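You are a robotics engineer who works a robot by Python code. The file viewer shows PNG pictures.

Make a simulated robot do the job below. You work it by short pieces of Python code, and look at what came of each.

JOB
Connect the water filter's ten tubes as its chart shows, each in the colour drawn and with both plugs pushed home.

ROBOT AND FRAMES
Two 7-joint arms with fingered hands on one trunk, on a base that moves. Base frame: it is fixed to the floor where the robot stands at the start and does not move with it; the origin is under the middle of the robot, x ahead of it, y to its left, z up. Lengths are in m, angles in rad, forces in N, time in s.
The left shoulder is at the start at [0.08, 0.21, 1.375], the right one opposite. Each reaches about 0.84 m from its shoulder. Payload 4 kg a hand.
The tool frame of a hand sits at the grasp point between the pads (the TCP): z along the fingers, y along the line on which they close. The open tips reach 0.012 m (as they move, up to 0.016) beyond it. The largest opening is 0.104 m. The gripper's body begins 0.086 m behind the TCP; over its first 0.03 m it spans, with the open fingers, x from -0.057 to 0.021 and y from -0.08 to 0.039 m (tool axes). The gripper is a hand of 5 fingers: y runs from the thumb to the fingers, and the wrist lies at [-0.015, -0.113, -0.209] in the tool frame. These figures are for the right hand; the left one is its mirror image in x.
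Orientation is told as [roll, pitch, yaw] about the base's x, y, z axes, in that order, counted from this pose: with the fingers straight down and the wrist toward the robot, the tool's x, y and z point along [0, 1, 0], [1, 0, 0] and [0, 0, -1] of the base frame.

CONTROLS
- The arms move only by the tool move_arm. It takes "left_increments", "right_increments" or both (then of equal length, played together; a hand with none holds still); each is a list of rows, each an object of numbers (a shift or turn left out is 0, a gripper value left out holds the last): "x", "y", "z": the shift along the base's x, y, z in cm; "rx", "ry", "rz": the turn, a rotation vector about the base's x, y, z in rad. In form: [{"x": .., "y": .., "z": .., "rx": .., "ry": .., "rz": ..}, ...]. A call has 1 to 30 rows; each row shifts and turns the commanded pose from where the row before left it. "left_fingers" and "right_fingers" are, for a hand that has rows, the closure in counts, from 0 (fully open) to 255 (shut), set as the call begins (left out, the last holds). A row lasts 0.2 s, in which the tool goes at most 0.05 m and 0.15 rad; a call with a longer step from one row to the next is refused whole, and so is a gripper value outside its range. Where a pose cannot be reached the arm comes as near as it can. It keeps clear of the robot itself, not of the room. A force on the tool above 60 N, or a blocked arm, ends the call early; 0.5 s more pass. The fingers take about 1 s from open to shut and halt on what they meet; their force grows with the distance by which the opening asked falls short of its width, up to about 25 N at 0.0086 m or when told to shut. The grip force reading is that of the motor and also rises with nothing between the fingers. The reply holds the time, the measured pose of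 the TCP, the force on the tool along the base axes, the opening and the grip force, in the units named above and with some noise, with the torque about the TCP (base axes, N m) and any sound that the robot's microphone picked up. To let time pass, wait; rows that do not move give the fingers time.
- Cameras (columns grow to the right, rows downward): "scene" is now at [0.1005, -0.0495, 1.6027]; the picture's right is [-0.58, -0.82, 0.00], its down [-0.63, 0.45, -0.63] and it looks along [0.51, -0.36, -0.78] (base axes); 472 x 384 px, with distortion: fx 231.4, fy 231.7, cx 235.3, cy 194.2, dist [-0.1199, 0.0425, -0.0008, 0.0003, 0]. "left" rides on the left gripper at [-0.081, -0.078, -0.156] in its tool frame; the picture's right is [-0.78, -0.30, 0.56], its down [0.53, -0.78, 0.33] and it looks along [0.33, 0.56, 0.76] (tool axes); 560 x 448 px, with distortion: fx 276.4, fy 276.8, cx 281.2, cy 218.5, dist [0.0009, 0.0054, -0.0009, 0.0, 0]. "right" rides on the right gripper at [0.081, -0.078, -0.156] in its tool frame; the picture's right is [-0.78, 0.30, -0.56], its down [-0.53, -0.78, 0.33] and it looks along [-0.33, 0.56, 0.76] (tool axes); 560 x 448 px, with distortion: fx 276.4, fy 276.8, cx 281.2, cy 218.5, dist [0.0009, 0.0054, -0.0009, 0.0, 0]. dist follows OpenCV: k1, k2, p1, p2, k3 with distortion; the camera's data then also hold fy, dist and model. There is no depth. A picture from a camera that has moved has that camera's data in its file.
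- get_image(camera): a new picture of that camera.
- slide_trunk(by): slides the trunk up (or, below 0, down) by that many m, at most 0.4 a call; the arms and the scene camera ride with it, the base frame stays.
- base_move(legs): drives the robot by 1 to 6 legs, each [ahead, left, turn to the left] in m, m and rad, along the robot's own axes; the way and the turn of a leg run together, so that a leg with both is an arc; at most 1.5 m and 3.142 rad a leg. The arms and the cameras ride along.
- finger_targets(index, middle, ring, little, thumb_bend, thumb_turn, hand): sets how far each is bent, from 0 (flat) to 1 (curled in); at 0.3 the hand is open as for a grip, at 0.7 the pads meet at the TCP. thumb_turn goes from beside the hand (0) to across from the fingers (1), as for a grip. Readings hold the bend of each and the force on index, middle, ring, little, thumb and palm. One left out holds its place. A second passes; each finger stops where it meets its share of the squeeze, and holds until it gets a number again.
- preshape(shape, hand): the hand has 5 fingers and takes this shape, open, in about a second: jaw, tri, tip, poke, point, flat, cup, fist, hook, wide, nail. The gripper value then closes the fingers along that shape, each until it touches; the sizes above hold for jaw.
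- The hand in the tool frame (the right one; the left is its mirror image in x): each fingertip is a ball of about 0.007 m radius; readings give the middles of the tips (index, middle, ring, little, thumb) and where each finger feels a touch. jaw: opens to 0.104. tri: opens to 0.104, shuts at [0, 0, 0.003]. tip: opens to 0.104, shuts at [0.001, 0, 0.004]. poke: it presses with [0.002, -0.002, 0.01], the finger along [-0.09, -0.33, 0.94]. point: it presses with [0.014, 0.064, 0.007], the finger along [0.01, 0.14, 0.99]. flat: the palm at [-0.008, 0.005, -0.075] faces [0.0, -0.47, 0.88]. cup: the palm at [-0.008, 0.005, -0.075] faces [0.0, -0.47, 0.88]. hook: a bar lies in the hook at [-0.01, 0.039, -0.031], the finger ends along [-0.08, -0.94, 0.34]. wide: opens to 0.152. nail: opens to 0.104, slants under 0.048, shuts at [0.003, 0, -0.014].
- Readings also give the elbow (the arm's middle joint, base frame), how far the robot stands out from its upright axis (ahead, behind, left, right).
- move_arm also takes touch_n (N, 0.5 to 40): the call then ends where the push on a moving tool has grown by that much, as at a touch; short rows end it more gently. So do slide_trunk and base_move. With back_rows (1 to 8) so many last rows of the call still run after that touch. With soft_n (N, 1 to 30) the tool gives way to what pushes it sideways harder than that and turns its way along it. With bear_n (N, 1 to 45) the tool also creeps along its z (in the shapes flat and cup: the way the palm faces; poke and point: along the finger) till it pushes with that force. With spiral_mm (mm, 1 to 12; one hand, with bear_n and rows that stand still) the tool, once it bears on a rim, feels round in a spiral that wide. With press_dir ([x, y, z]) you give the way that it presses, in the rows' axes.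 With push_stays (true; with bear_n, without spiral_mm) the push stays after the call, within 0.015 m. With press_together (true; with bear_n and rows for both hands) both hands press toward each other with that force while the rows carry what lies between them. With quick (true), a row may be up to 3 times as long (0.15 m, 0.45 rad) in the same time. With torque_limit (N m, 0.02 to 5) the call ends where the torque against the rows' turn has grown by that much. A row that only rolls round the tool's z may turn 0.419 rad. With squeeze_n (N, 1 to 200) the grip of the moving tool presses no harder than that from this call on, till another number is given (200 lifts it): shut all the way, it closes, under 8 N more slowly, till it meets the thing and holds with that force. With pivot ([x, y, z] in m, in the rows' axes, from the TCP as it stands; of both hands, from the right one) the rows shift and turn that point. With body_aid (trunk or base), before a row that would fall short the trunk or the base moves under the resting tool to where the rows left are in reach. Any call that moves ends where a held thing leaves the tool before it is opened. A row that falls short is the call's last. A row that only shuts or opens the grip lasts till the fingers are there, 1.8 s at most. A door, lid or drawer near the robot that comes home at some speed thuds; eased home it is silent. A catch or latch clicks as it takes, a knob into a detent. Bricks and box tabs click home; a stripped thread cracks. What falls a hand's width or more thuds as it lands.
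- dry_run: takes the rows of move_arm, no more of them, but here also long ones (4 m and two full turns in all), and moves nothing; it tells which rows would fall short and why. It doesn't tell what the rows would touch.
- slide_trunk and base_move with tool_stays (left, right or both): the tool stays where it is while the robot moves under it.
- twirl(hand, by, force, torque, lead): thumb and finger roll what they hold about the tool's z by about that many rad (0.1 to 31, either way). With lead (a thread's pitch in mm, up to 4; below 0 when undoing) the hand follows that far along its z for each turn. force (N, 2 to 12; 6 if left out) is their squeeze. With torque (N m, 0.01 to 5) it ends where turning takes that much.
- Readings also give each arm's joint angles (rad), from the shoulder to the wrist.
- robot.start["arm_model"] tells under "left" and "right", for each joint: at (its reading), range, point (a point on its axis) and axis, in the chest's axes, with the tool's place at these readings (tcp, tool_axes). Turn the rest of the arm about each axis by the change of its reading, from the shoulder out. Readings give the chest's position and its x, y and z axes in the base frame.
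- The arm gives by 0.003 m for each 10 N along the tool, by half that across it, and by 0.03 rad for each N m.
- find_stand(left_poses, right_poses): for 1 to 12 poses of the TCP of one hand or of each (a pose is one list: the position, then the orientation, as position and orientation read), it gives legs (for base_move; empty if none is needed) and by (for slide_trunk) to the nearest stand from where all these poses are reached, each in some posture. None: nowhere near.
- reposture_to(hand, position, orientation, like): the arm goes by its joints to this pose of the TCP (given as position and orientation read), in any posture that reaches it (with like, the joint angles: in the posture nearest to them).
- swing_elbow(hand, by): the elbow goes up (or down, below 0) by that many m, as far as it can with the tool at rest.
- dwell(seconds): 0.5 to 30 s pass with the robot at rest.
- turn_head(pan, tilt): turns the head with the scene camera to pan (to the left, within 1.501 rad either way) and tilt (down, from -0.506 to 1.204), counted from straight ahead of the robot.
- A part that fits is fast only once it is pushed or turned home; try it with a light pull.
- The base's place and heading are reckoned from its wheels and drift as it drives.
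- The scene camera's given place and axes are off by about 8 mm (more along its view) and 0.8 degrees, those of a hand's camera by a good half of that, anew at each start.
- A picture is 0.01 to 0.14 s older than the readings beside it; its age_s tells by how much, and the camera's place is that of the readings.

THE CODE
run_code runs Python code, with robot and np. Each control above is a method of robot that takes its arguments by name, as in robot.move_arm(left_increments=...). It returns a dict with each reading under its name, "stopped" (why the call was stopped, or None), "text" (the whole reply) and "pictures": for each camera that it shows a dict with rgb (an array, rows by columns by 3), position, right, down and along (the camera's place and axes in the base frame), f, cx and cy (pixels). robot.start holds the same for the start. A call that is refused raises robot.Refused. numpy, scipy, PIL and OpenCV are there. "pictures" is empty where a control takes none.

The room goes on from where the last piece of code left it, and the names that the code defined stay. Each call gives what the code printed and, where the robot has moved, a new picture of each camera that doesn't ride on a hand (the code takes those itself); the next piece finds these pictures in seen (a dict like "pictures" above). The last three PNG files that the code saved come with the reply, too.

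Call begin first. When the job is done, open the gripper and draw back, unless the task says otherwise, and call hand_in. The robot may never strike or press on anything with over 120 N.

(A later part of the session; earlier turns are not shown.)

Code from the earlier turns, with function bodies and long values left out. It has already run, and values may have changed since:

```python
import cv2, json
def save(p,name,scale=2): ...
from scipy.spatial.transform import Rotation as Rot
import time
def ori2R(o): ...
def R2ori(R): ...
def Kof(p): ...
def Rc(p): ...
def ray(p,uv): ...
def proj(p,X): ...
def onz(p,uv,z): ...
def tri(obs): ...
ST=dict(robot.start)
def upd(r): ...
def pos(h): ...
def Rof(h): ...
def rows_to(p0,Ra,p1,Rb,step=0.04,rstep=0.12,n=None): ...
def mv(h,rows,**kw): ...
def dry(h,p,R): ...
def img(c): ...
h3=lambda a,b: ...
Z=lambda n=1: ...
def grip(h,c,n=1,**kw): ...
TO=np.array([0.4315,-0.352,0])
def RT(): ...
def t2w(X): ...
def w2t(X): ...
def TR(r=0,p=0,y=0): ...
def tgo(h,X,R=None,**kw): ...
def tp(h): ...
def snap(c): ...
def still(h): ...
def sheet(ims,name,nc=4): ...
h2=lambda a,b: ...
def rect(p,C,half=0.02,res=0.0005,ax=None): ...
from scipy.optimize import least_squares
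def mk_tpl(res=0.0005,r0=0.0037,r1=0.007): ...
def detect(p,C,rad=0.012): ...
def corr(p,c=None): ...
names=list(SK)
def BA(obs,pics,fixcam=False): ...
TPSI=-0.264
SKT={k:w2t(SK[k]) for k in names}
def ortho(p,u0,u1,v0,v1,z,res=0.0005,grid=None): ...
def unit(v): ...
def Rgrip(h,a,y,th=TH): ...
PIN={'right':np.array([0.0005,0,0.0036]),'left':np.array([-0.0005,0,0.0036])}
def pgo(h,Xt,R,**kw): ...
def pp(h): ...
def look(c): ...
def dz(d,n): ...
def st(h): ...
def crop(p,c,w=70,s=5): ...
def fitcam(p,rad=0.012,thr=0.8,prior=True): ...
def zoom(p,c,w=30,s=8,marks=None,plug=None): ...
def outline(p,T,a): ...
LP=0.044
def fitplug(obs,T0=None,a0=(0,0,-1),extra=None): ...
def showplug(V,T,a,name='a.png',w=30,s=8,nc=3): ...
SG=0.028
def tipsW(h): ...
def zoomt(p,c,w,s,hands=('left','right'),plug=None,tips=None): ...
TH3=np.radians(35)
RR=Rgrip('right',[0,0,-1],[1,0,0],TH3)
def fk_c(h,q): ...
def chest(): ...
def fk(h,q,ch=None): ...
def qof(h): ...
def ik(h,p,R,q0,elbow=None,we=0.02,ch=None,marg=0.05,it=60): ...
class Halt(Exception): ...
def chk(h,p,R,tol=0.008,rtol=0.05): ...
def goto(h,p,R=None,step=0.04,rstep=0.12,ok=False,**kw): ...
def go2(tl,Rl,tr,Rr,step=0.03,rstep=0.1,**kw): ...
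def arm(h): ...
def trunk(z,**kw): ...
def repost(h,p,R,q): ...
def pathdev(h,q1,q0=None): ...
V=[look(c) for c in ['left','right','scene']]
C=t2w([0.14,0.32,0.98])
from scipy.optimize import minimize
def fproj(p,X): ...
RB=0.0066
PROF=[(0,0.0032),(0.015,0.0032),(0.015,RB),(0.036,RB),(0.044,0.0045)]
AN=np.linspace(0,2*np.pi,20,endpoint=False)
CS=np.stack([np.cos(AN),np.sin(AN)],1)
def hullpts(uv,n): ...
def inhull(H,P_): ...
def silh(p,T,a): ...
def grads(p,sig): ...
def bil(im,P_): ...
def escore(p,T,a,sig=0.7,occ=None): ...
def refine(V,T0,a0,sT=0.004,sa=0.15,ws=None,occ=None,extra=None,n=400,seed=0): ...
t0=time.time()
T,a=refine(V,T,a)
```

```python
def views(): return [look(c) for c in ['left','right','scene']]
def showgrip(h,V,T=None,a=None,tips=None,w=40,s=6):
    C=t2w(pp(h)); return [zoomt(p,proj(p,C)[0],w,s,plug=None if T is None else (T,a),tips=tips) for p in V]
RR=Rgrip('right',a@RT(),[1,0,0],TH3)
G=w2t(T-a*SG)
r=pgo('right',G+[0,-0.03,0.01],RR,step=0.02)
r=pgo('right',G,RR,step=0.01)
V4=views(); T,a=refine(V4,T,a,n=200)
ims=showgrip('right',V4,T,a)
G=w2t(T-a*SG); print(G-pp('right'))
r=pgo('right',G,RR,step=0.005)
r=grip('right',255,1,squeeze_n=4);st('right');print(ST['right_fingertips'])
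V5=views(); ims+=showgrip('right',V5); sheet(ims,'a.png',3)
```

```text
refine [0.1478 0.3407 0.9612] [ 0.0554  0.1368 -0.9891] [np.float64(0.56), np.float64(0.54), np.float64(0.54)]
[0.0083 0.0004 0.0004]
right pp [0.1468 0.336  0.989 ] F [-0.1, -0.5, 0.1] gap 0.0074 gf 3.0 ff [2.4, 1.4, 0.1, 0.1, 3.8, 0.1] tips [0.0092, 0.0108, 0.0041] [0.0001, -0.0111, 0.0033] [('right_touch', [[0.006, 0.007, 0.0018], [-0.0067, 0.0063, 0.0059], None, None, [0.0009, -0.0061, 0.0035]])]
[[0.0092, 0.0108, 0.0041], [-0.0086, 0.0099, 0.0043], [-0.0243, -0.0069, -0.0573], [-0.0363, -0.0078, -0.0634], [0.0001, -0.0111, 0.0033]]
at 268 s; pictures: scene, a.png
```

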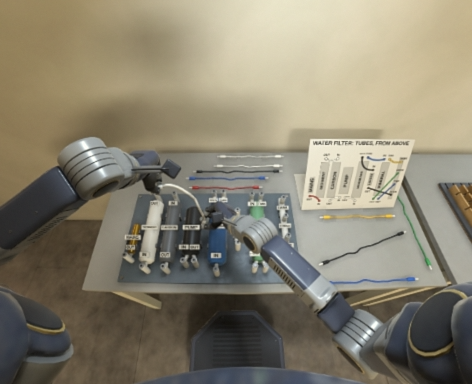

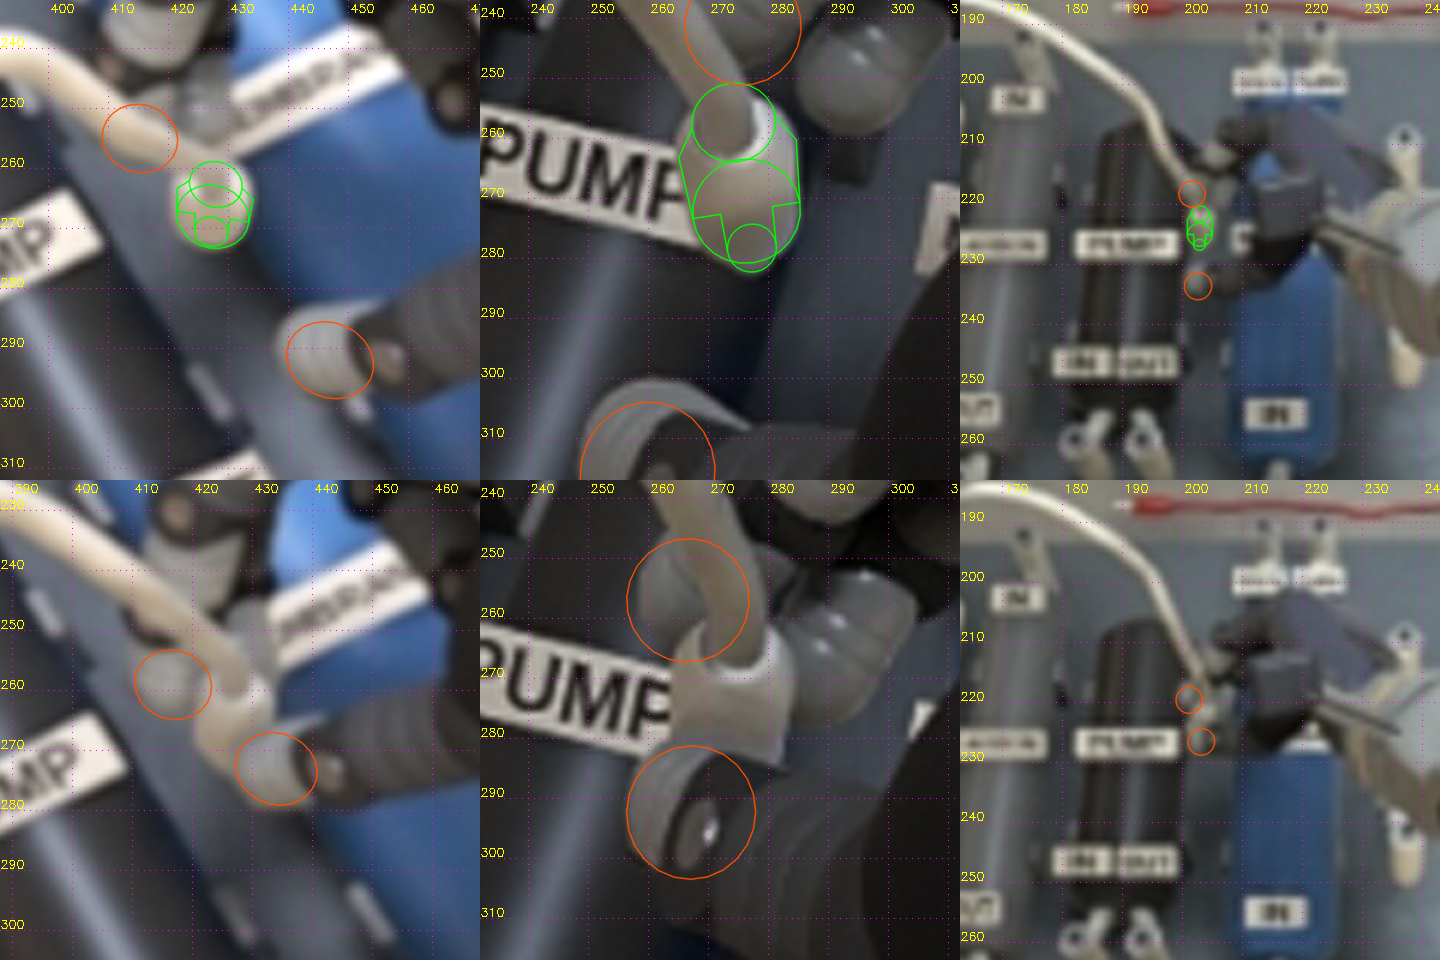

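```python
r=grip('right',255,2,squeeze_n=22);st('right');print(ST['right_fingertips'])
r=go2([0.14,0.36,1.10],TR(-0.7,0,0),[0.14,0.22,1.10],TR(0.45,0,0));arm('left');arm('right')
V=views()
sheet(showgrip('left',V)+showgrip('right',V),'a.png',3)
st('left');st('right')
```

```text
right pp [0.1468 0.3359 0.9891] F [-0.1, 0.6, 0.3] gap 0.0057 gf 19.9 ff [7.9, 9.9, 0.1, 0.0, 15.8, 0.1] tips [0.0083, 0.009, 0.0034] [0.0003, -0.0082, 0.002] [('right_touch', [[0.0061, 0.006, 0.0021], [-0.0058, 0.0076, 0.0077], None, None, [0.0001, -0.0031, 0.0025]])]
[[0.0083, 0.009, 0.0034], [-0.0103, 0.01, 0.0047], [-0.0248, -0.0062, -0.0638], [-0.0375, -0.0056, -0.0693], [0.0003, -0.0082, 0.002]]
left q [ 1.623  0.754 -1.934  1.955  0.988 -0.745  0.578] sh [-0.2071  0.444   1.4387] el [-0.2389  0.6526  1.2245] wr [0.0237 0.5091 1.2544]
right q [ 0.918  0.035 -1.316  2.005  0.11  -1.25   0.588] sh [-0.2026  0.024   1.4393] el [-0.2144  0.0074  1.1394] wr [0.0244 0.1165 1.2859]
left pp [0.1395 0.3589 1.1006] F [0.1, -0.2, -0.4] gap 0.0039 gf 21.8 ff [20.7, 0.0, 0.1, 0.0, 20.6, 0.1] tips [-0.001, 0.0067, 0.0041] [-0.004, -0.013, 0.0029] [('left_touch', [[-0.0015, 0.0031, 0.0043], None, None, None, [-0.003, -0.0091, 0.0031]])]
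right pp [0.1406 0.2204 1.1002] F [0.8, 0.1, 0.5] gap 0.0045 gf 21.6 ff [11.6, 16.6, 0.0, 0.0, 17.1, 0.1] tips [0.0077, 0.0071, 0.0024] [0.0016, -0.0048, 0.0013] [('right_touch', [[0.0053, 0.0075, 0.0007], [-0.0075, 0.0091, 0.0067], None, None, [0.0013, -0.0001, 0.0013]])]
at 271 s; pictures: scene, a.png
```

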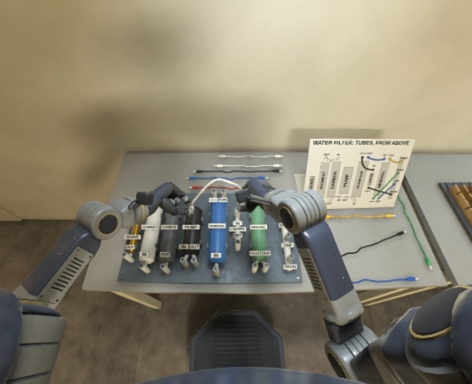

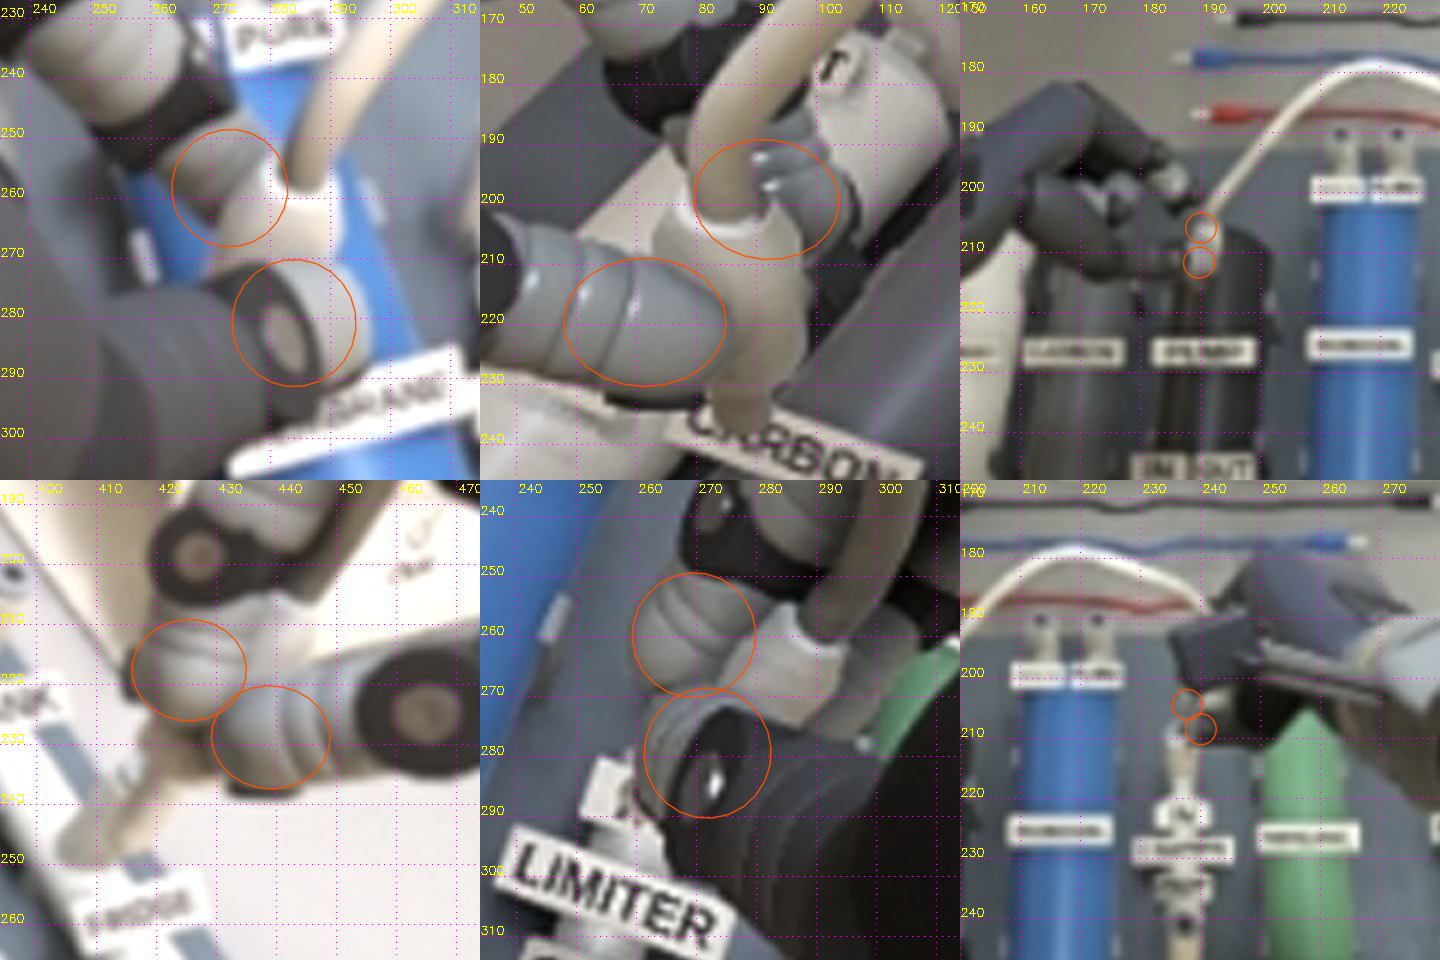

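```python
def intool(h,T,a):
    R=Rof(h); Tt=(T-pos(h))@R; at=a@R; s=1 if h=='right' else -1
    tips=np.array(ST[h+'_fingertips']); c=(tips[0]+tips[4])/2
    print(h,'tip',Tt,'axis',at,'theta',round(np.degrees(np.arctan2(-s*at[0],at[2])),1),'s_grip',round(float((Tt-c)@at),4),'off',(c-(Tt-at*((Tt-c)@at))))
    return Tt,at
TR_,aR_=fitplug([(V[0],0,(407.5,247)),(V[0],LP,(440,207)),(V[1],LP,(288,260))],extra=lambda T,a:[(a@Rof('right'))[1]*10]);intool('right',TR_,aR_)
TL_,aL_=fitplug([(V[1],0,(87.5,236)),(V[1],LP,(84.5,199.5)),(V[0],LP,(285,257.5))],extra=lambda T,a:[(a@Rof('left'))[1]*10]);intool('left',TL_,aL_)
sheet(showgrip('left',V,TL_,aL_)+showgrip('right',V,TR_,aR_),'a.png',3)
save(V[0],'left.png',2)
```

```text
res [-0.   -0.55  0.31  1.21  0.11 -0.61  0.   -1.95]
right tip [-0.0022 -0.      0.0339] axis [-0.063  -0.1951  0.9788] theta 3.7 s_grip 0.032 off [ 0.0049 -0.0051 -0.0007]
res [ 0.14 -0.31 -0.16  0.28  0.03 -0.04  0.   -1.91]
left tip [ 0.0222 -0.0092  0.0239] axis [ 0.794  -0.1907  0.5773] theta 54.0 s_grip 0.0325 off [ 0.0011 -0.0002 -0.0016]
at 271 s; pictures: a.png, left.png
```

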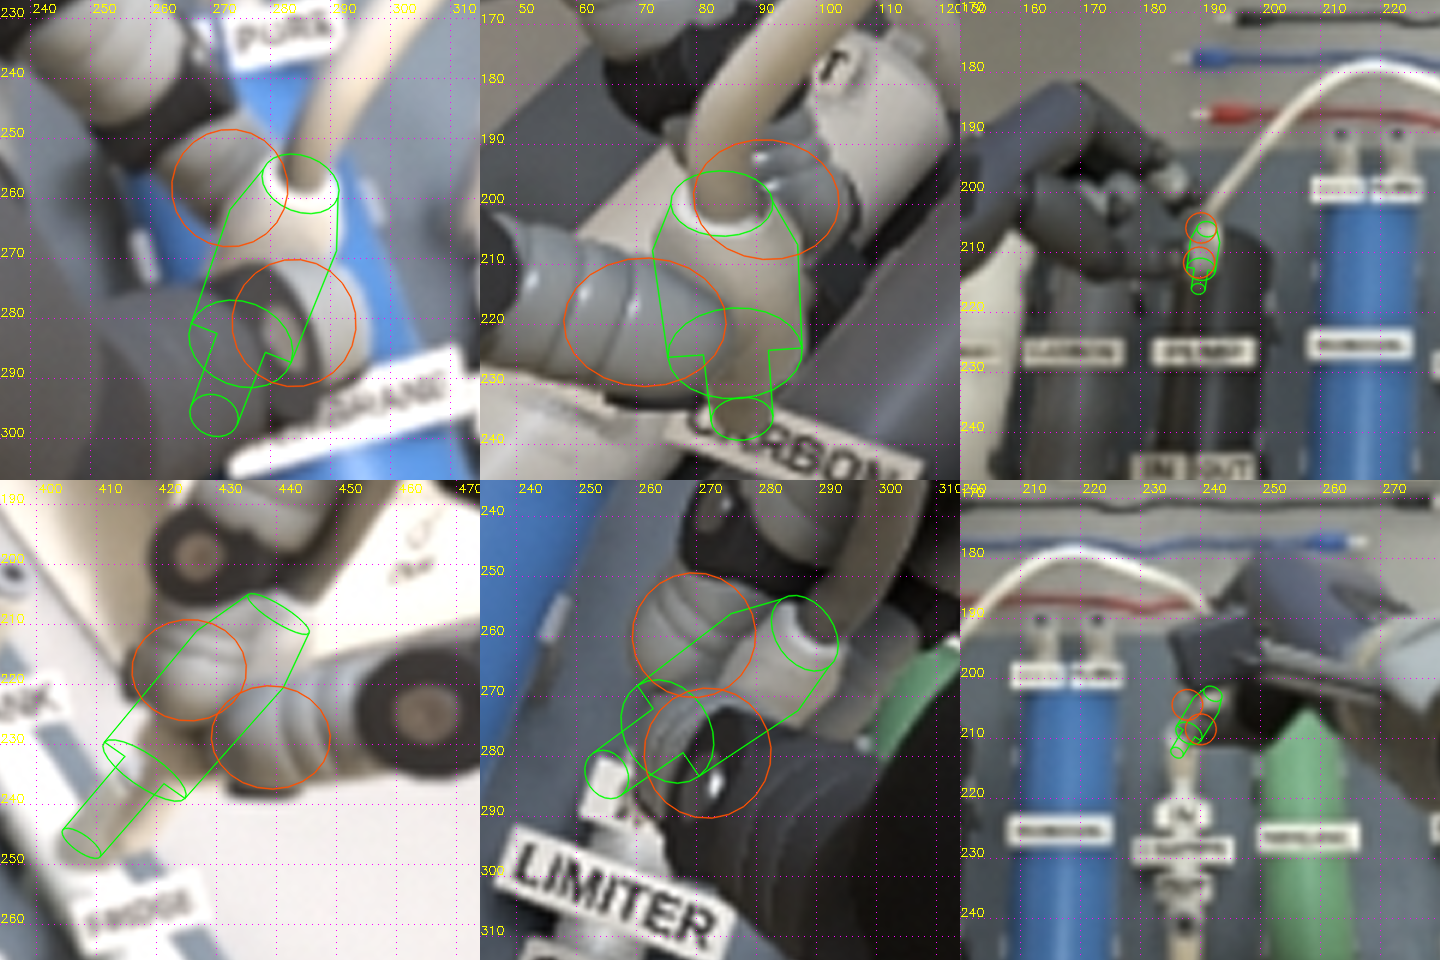

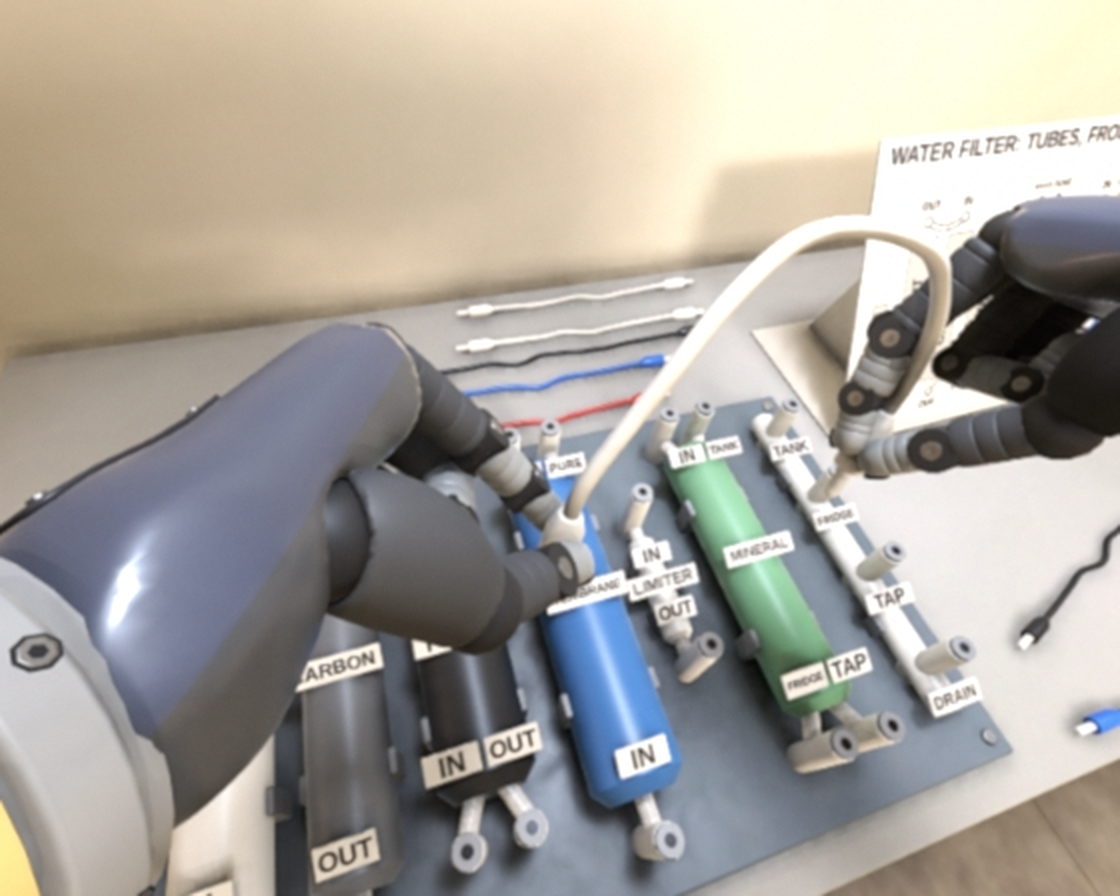

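```python
r=grip('right',255,1,squeeze_n=13);st('right');print(ST['right_fingertips'])
def basepose():
    x,y,hd=ST['robot x, y, heading']; X=w2t([x,y,0]); return X[0],X[1],hd-TPSI
def base_to(u,v,hd=0.0,**kw):
    u0,v0,h0=basepose(); d=Rot.from_euler('z',-h0).apply([u-u0,v-v0,0])
    r=upd(robot.base_move(legs=[[float(d[0]),float(d[1]),float(hd-h0)]],**kw))
    if r['stopped']: raise Halt(r['stopped'])
    print('base',np.round(basepose(),3)); return r
FREE=set(names)
def localize(V,rad=0.012,thr=0.85,apply=True,fitz=True):
    global TO,TPSI
    TO0,PS0=TO.copy(),TPSI; x=np.zeros(4)
    for rd in [rad,0.004]:
        ob=[]
        for p in V:
            if p['cam']=='scene': continue
            for k in FREE:
                d=detect(p,t2w(SKT[k]),rd)
                if d and d[1]>thr: ob.append((p,k,d[0]))
        if len(ob)<3: TO,TPSI=TO0,PS0; print('too few',len(ob)); return
        c=np.array([0.2,0.3,0]); cw=TO0+Rot.from_euler('z',PS0).apply(c)
        def f(x):
            Rz=Rot.from_euler('z',PS0+x[3]).as_matrix()
            return np.concatenate([fproj(p,(cw+x[:3]+Rz@(SKT[k]-c))[None])[0]-u for p,k,u in ob]+[[x[2]/0.002*0.5,x[3]/0.02*0.5]])
        s=least_squares(f,x,loss='soft_l1',f_scale=0.6,x_scale=0.01);x=s.x
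        TPSI=PS0+x[3]; TO=cw+x[:3]-Rot.from_euler('z',TPSI).apply(c)
    e=np.linalg.norm(f(x)[:-2].reshape(-1,2),axis=1)
    print('loc n',len(ob),'d',x,'med',round(np.median(e),2),'max',round(e.max(),2),'TOz',round(TO[2],4))
    if not apply: TO,TPSI=TO0,PS0
print(basepose())
base_to(-0.19,0.42)
V=views();localize(V)
```

```text
right pp [0.1406 0.2205 1.1002] F [-0.4, 0.2, 0.3] gap 0.0039 gf 14.3 ff [8.9, 13.6, 0.0, 0.0, 13.2, 0.0] tips [0.0091, 0.0069, 0.0032] [0.0021, -0.0052, 0.0022] [('right_touch', [[0.0058, 0.0066, 0.0001], [-0.0059, 0.0086, 0.0048], None, None, [0.0008, -0.0005, 0.0025]])]
[[0.0091, 0.0069, 0.0032], [-0.0107, 0.0114, 0.0047], [-0.0255, -0.0044, -0.0652], [-0.037, -0.0052, -0.0694], [0.0021, -0.0052, 0.0022]]
(np.float64(-0.2865281687719663), np.float64(0.22917209363311142), 0.016000000000000014)
base [-0.184  0.425 -0.006]
loc n 8 d [ 0.002   0.0015 -0.002   0.0025] med 0.4 max 1.24 TOz -0.002
at 274 s; pictures: scene
```

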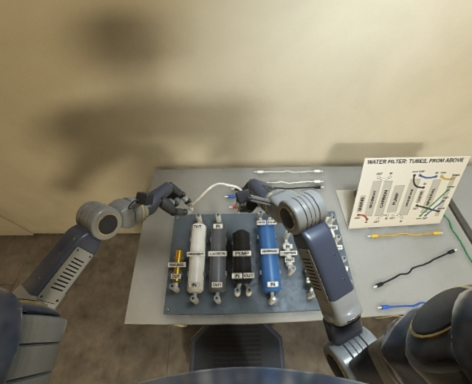

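```python
HELD={}
def Rins(h,yaw,down=(0,0,-1)):
    at=HELD[h][1]; yt=unit(np.array([0,1,0])-at*at[1]); d=unit(down); yy=np.array([np.cos(yaw),np.sin(yaw),0]); yy=unit(yy-d*(yy@d))
    return RT()@np.array([d,yy,np.cross(d,yy)]).T@np.array([at,yt,np.cross(at,yt)])
def tip2pin(h,Xt,R): return w2t(t2w(Xt)-R@HELD[h][0]+R@PIN[h])
def plugW(h): return pos(h)+Rof(h)@HELD[h][0],Rof(h)@HELD[h][1]
def tipgo(h,Xt,yaw,**kw):
    R=Rins(h,yaw); return pgo(h,tip2pin(h,Xt,R),R,**kw)
def tipgo2(Xl,yl,Xr,yr,**kw):
    Rl,Rr=Rins('left',yl),Rins('right',yr); return go2(tip2pin('left',Xl,Rl),Rl,tip2pin('right',Xr,Rr),Rr,**kw)
HELD['left']=(np.array([0.0222,-0.0092,0.0239]),unit([0.794,-0.1907,0.5773]))
HELD['right']=(np.array([-0.0022,0,0.0339]),unit([-0.063,-0.195,0.979]))
UP=np.array([0,0,1.])
r=trunk(1.35)
r=tipgo2(SKT['sedOUT']+0.06*UP,0,SKT['carbIN']+[0,-0.05,0.06],0)
r=tipgo2(SKT['sedOUT']+0.015*UP,0,SKT['carbIN']+[0,-0.05,0.03],0,step=0.015);arm('left');arm('right')
V=views();localize(V,0.006)
def showheld(V,hs=('left','right'),w=40,s=6,name='a.png',sk=None):
    ims=[]
    for h in hs:
        T,a=plugW(h)
        for p in V:
            im=zoom(p,fproj(p,(T-a*0.015)[None])[0],w,s,plug=(T,a),marks=None if sk is None else [t2w(SKT[k]) for k in sk]); ims.append(im)
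    sheet(ims,name,len(V))
showheld(V,sk=['sedOUT','carbIN']);save(V[1],'right.png',2);save(V[0],'left.png',2);st('left');st('right')
```

```text
left q [ 1.335  0.487 -1.562  1.248  1.857 -0.635 -0.56 ] sh [-0.1029  0.6338  1.3522] el [-0.0883  0.7742  1.0867] wr [0.2031 0.7403 1.0205]
right q [ 0.304  0.478 -1.267  1.52  -0.232 -1.15   1.105] sh [-0.1068  0.2138  1.3529] el [0.0134 0.1544 1.0838] wr [0.1756 0.4034 1.1289]
loc n 8 d [ 0.     -0.0002  0.0009 -0.0002] med 0.45 max 0.83 TOz -0.0011
left pp [0.3394 0.5589 0.9286] F [0.0, 0.7, -0.3] gap 0.0035 gf 22.4 ff [21.9, 0.0, 0.0, 0.0, 22.0, 0.1] tips [-0.0008, 0.0067, 0.0039] [-0.0005, -0.0125, 0.003] [('left_touch', [[-0.0007, 0.0035, 0.0042], None, None, None, [0.0, -0.0078, 0.0031]])]
right pp [0.3309 0.4329 0.9405] F [0.0, 0.5, 0.3] gap 0.0038 gf 12.6 ff [7.2, 10.7, 0.1, 0.0, 10.5, 0.0] tips [0.0095, 0.006, 0.0034] [0.0021, -0.0052, 0.0022] [('right_touch', [[0.0064, 0.0053, 0.0019], [-0.0062, 0.0094, 0.0053], None, None, [0.0018, -0.0004, 0.0032]])]
at 279 s; pictures: scene, a.png, right.png, left.png
```

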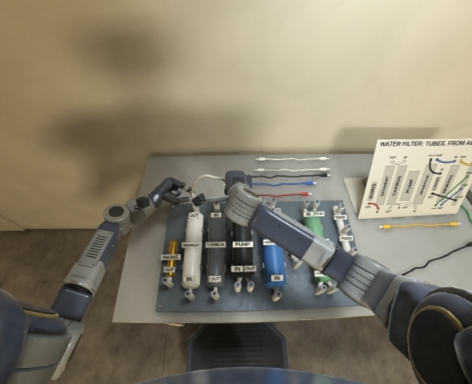

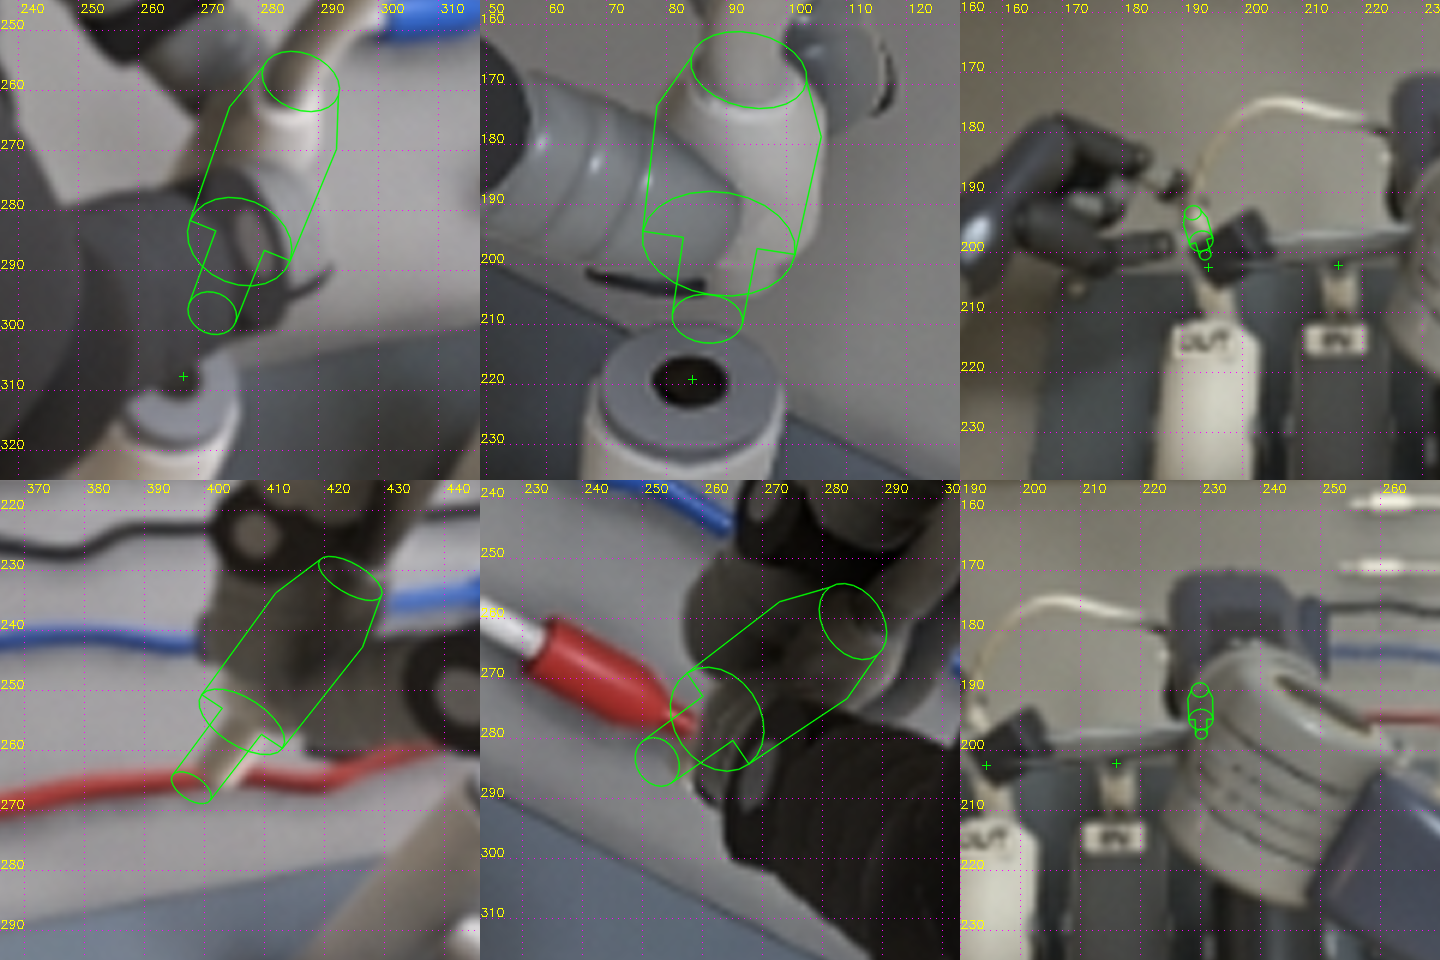

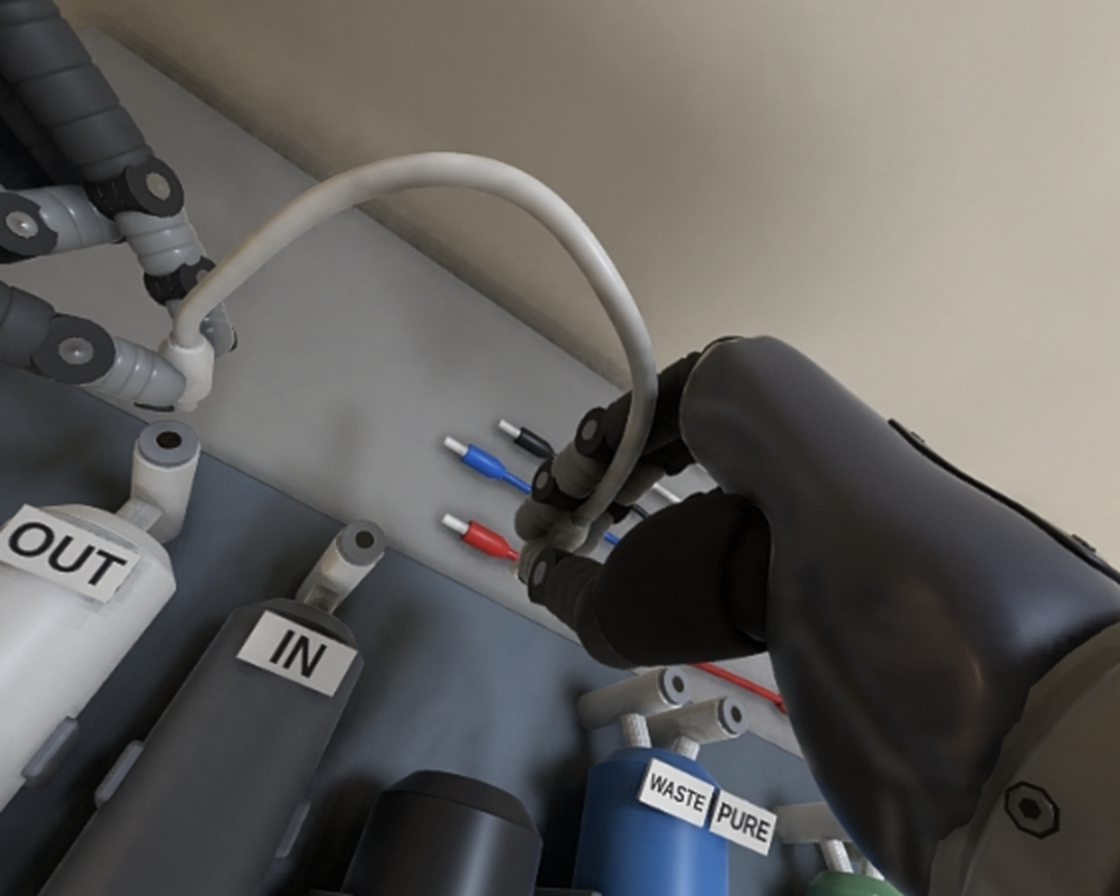

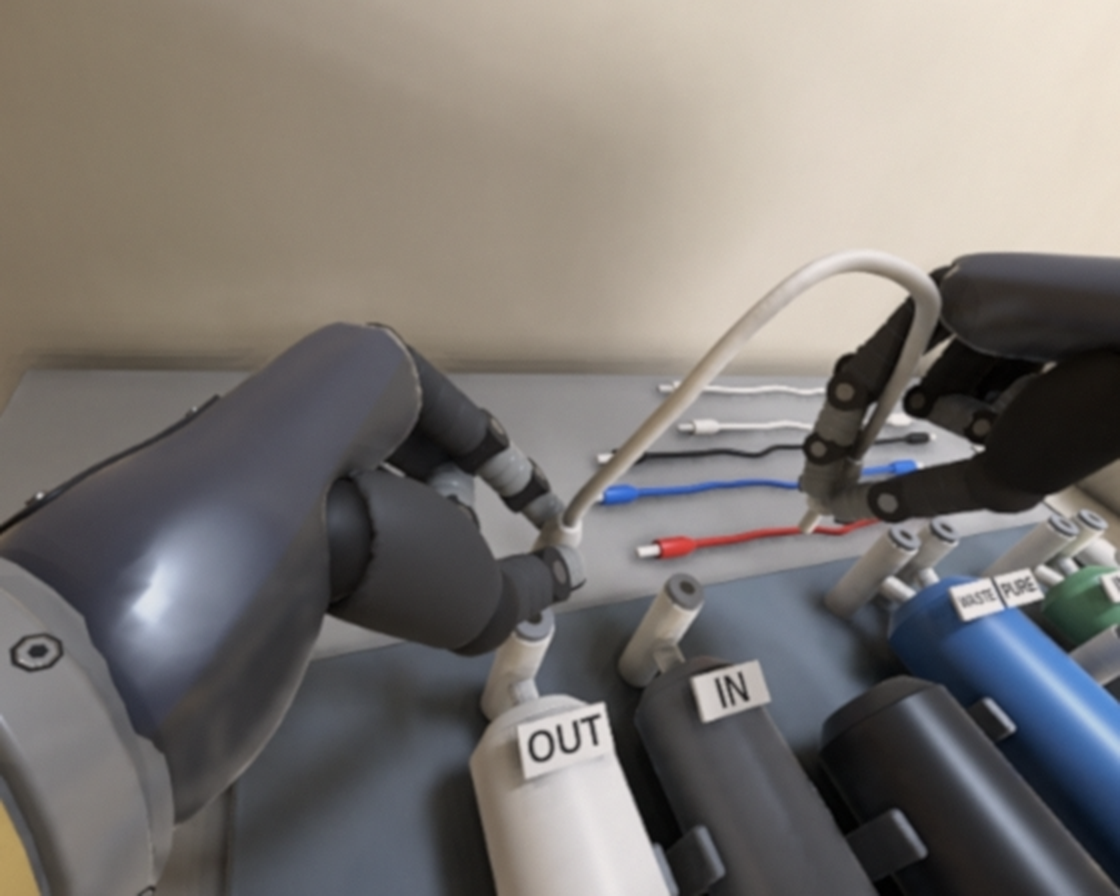

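```python
T,a=plugW('left')
sheet([zoom(V[0],(281,272),30,10),zoom(V[1],(92,186),30,10)],'b.png',2)
def occmask(p,h):
    m=np.zeros(p['rgb'].shape[:2],np.float32); R=Rof(h); tips=np.array(ST[h+'_fingertips']); 
    th=tips[4]
    for s in np.linspace(0,1,8):
        X=pos(h)+R@(th+s*np.array([0,-0.022,-0.035])); d=(X-p['position'])@p['along']
        if d>0.03:
            u=fproj(p,X[None])[0]; cv2.circle(m,(int(u[0]),int(u[1])),int(p['f']*(0.0082+0.002*s)/d),1,-1)
    return m
def pinch_extra(h,w=1.0):
    t=[x for x in ST[h+'_touch'] if x is not None]
    if len(t)!=2: return None
    c=pos(h)+Rof(h)@np.mean(t,0)
    return lambda T,a: w*0.02*(np.linalg.norm(np.cross(c-T,a))/0.001)**2
T2,a2=refine(V[:2],T,a,sT=0.002,sa=0.25,occ=[occmask(p,'left') for p in V[:2]],extra=pinch_extra('left'));intool('left',T2,a2)
showplug(V[:2],T2,a2,w=30,s=10,nc=2)
```

```text
refine [0.3439 0.5568 0.8966] [ 0.1813  0.0016 -0.9834] [np.float64(0.34), np.float64(0.41)]
left tip [ 0.0243 -0.0016  0.0243] axis [ 0.8066 -0.0097  0.5911] theta 53.8 s_grip 0.0325 off [ 0.0012 -0.0016 -0.0017]
at 279 s; pictures: b.png, a.png
```

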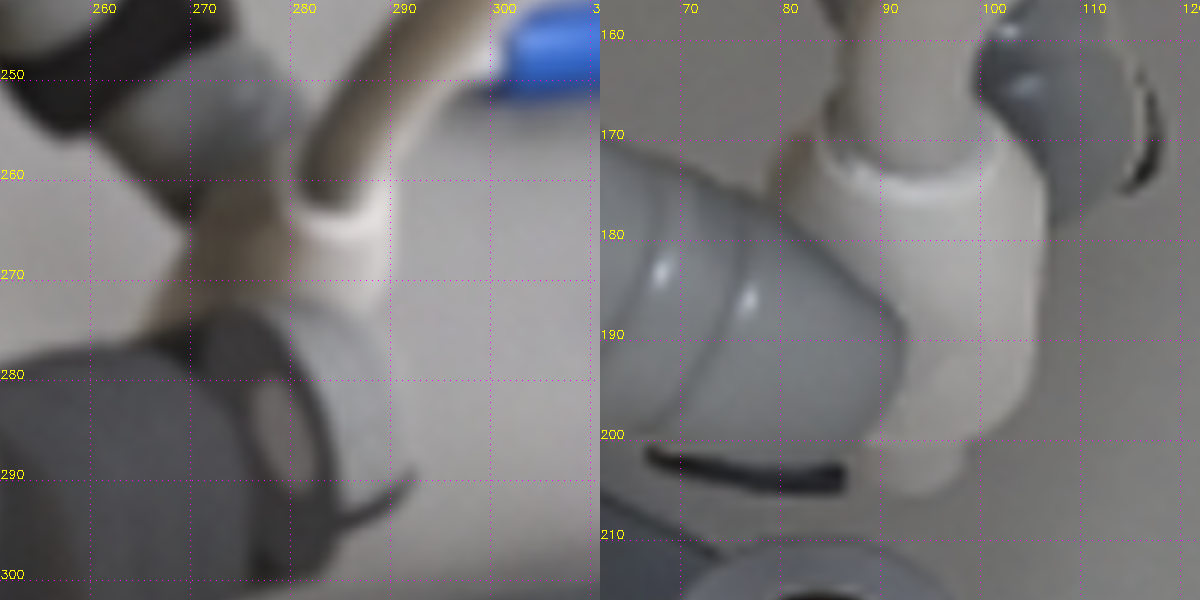

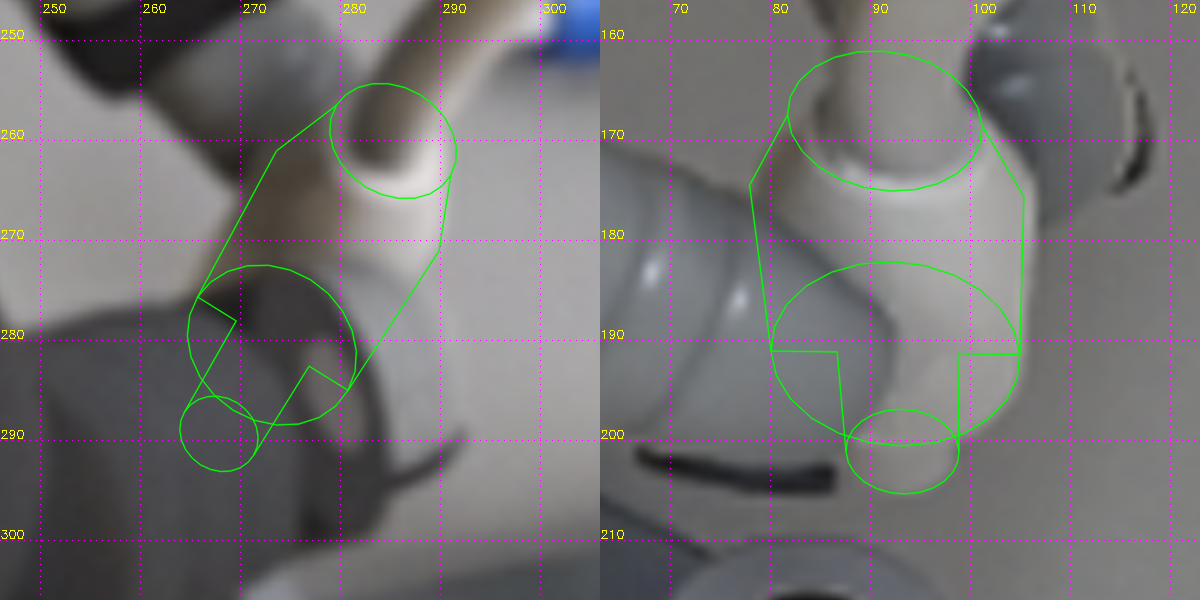

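```python
def remeasure(h,V=None,sT=0.0015,sa=0.15,quiet=False):
    V=V or views(); T,a=plugW(h)
    T,a=refine(V[:2],T,a,sT=sT,sa=sa,occ=[occmask(p,h) for p in V[:2]],extra=pinch_extra(h,0.5),n=240); HELD[h]=intool(h,T,a); return V
HELD['left']=intool('left',T2,a2)
r=tipgo('left',SKT['sedOUT']+0.005*UP,0,step=0.005,rstep=0.05)
V=remeasure('left');st('left')
showheld(V[:2],['left'],30,10,sk=['sedOUT'])
print(w2t(plugW('left')[0])-SKT['sedOUT'])
```

```text
left tip [ 0.0243 -0.0016  0.0243] axis [ 0.8066 -0.0097  0.5911] theta 53.8 s_grip 0.0325 off [ 0.0012 -0.0016 -0.0017]
refine [0.3368 0.5565 0.8868] [-0.0001  0.0105 -0.9999] [np.float64(0.4), np.float64(0.46)]
left tip [ 0.0237 -0.0024  0.0253] axis [ 0.8148 -0.01    0.5796] theta 54.6 s_grip 0.0325 off [ 0.0021 -0.0009 -0.003 ]
left pp [0.3388 0.5598 0.9192] F [0.9, -0.1, 0.1] gap 0.0035 gf 22.5 ff [22.0, 0.1, 0.0, 0.1, 21.9, 0.1] tips [-0.0008, 0.0067, 0.0039] [-0.0005, -0.0125, 0.003] [('left_touch', [[-0.0011, 0.0049, 0.0046], None, None, None, [-0.0009, -0.0082, 0.003]])]
[ 0.0004 -0.      0.0041]
at 281 s; pictures: scene, a.png
```

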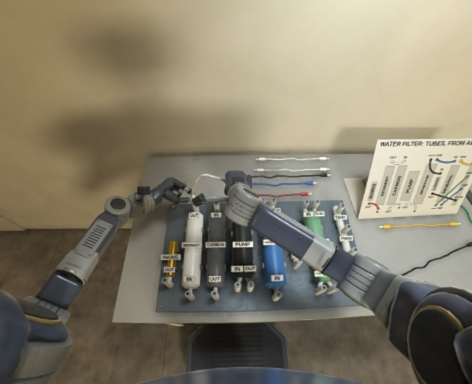

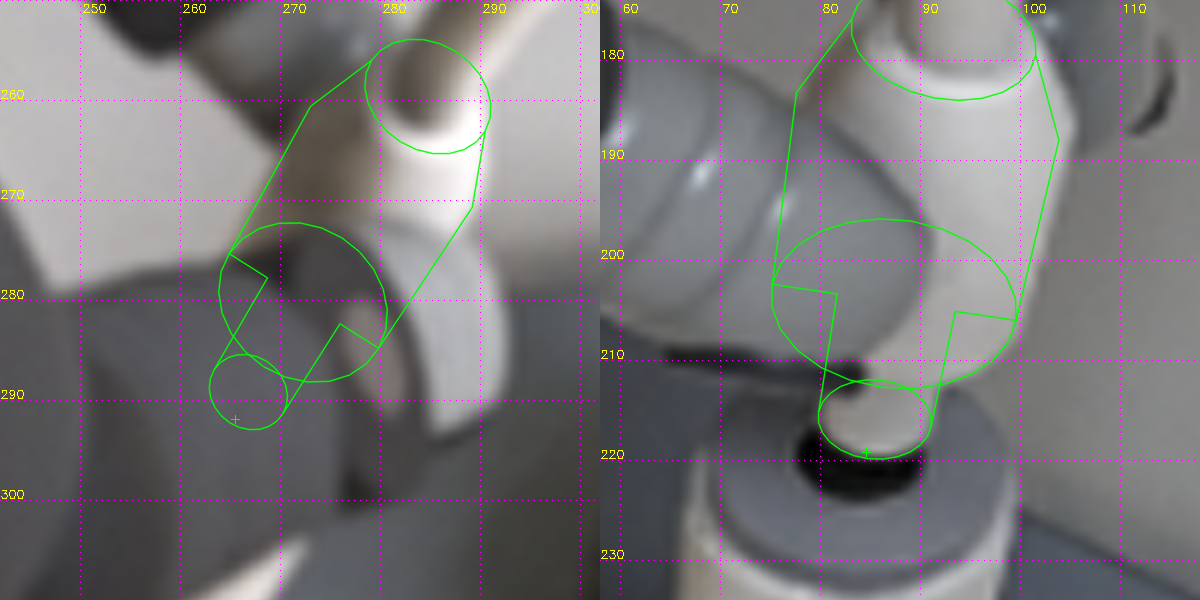

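```python
def sound(r): return [l for l in r['text'].split('\n') if 'sound' in l.lower() or 'click' in l.lower() or 'hear' in l.lower()]
def depth(h,k): return w2t(plugW(h)[0])-SKT[k]
def Ft(h):
    f=ST.get(h+'_wrist_force'); return np.array(f)@RT()
ims=[]
for i in range(12):
    r=mv('left',dz(-0.0015,1)); print(depth('left','sedOUT')*1000,Ft('left'),ST['left_fingertips'][0],ST['left_fingertips'][4],sound(r))
    if i%2: ims.append(zoom(look('right'),(86,208),30,6))
    if Ft('left')[2]>7: break
ims.append(zoom(look('right'),(86,208),30,6));sheet(ims,'a.png',4)
```

```text
[-0.3329 -0.7566  3.7828] [-0.2708  0.238   0.6   ] [-0.0008, 0.0067, 0.0039] [-0.0005, -0.0125, 0.003] []
[-1.0832 -0.4508  1.6789] [-0.238  -0.2708 -0.4   ] [-0.0008, 0.0067, 0.0039] [-0.0005, -0.0125, 0.003] []
[-2.1363 -1.0252 -0.9172] [ 0.5416 -0.4761  0.    ] [-0.0008, 0.0067, 0.0039] [-0.0005, -0.0125, 0.003] []
[-0.5977 -0.1989 -0.9172] [-0.0518  0.1932  0.1   ] [-0.0008, 0.0067, 0.0039] [-0.0005, -0.0122, 0.0027] []
[-0.5847 -0.2029 -2.2172] [0.4502 0.6382 0.7   ] [-0.0008, 0.0067, 0.0039] [-0.0005, -0.0122, 0.0027] []
[-0.2578 -1.1688 -3.0211] [0.495  0.8573 1.5   ] [-0.0008, 0.0067, 0.0039] [-0.0005, -0.0122, 0.0027] []
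[ 0.5012 -0.1373 -3.8211] [0.5985 0.4709 4.1   ] [-0.0008, 0.0067, 0.0039] [-0.0016, -0.0127, 0.0033] []
[-0.4864 -0.9021 -5.4119] [1.7387 0.4658 4.3   ] [-0.0008, 0.0067, 0.0039] [-0.0008, -0.0133, 0.0031] []
[-0.7123 -0.445  -5.3119] [-0.8952 -0.1363  6.3   ] [-0.0008, 0.0067, 0.0039] [-0.0021, -0.0131, 0.0026] []
[-1.6889 -0.5776 -8.8081] [-0.3484  0.5278  4.9   ] [-0.0008, 0.0067, 0.0039] [-0.001, -0.0135, 0.0024] []
[-1.8821 -0.6293 -9.2081] [-1.1091  1.0487  6.9   ] [-0.0008, 0.0067, 0.0039] [-0.001, -0.0135, 0.0024] []
[-0.6995 -2.2228 -9.3034] [-1.4886  0.533  10.6   ] [-0.0008, 0.0067, 0.0039] [-0.0026, -0.0128, 0.0023] []
at 287 s; pictures: scene, a.png
```

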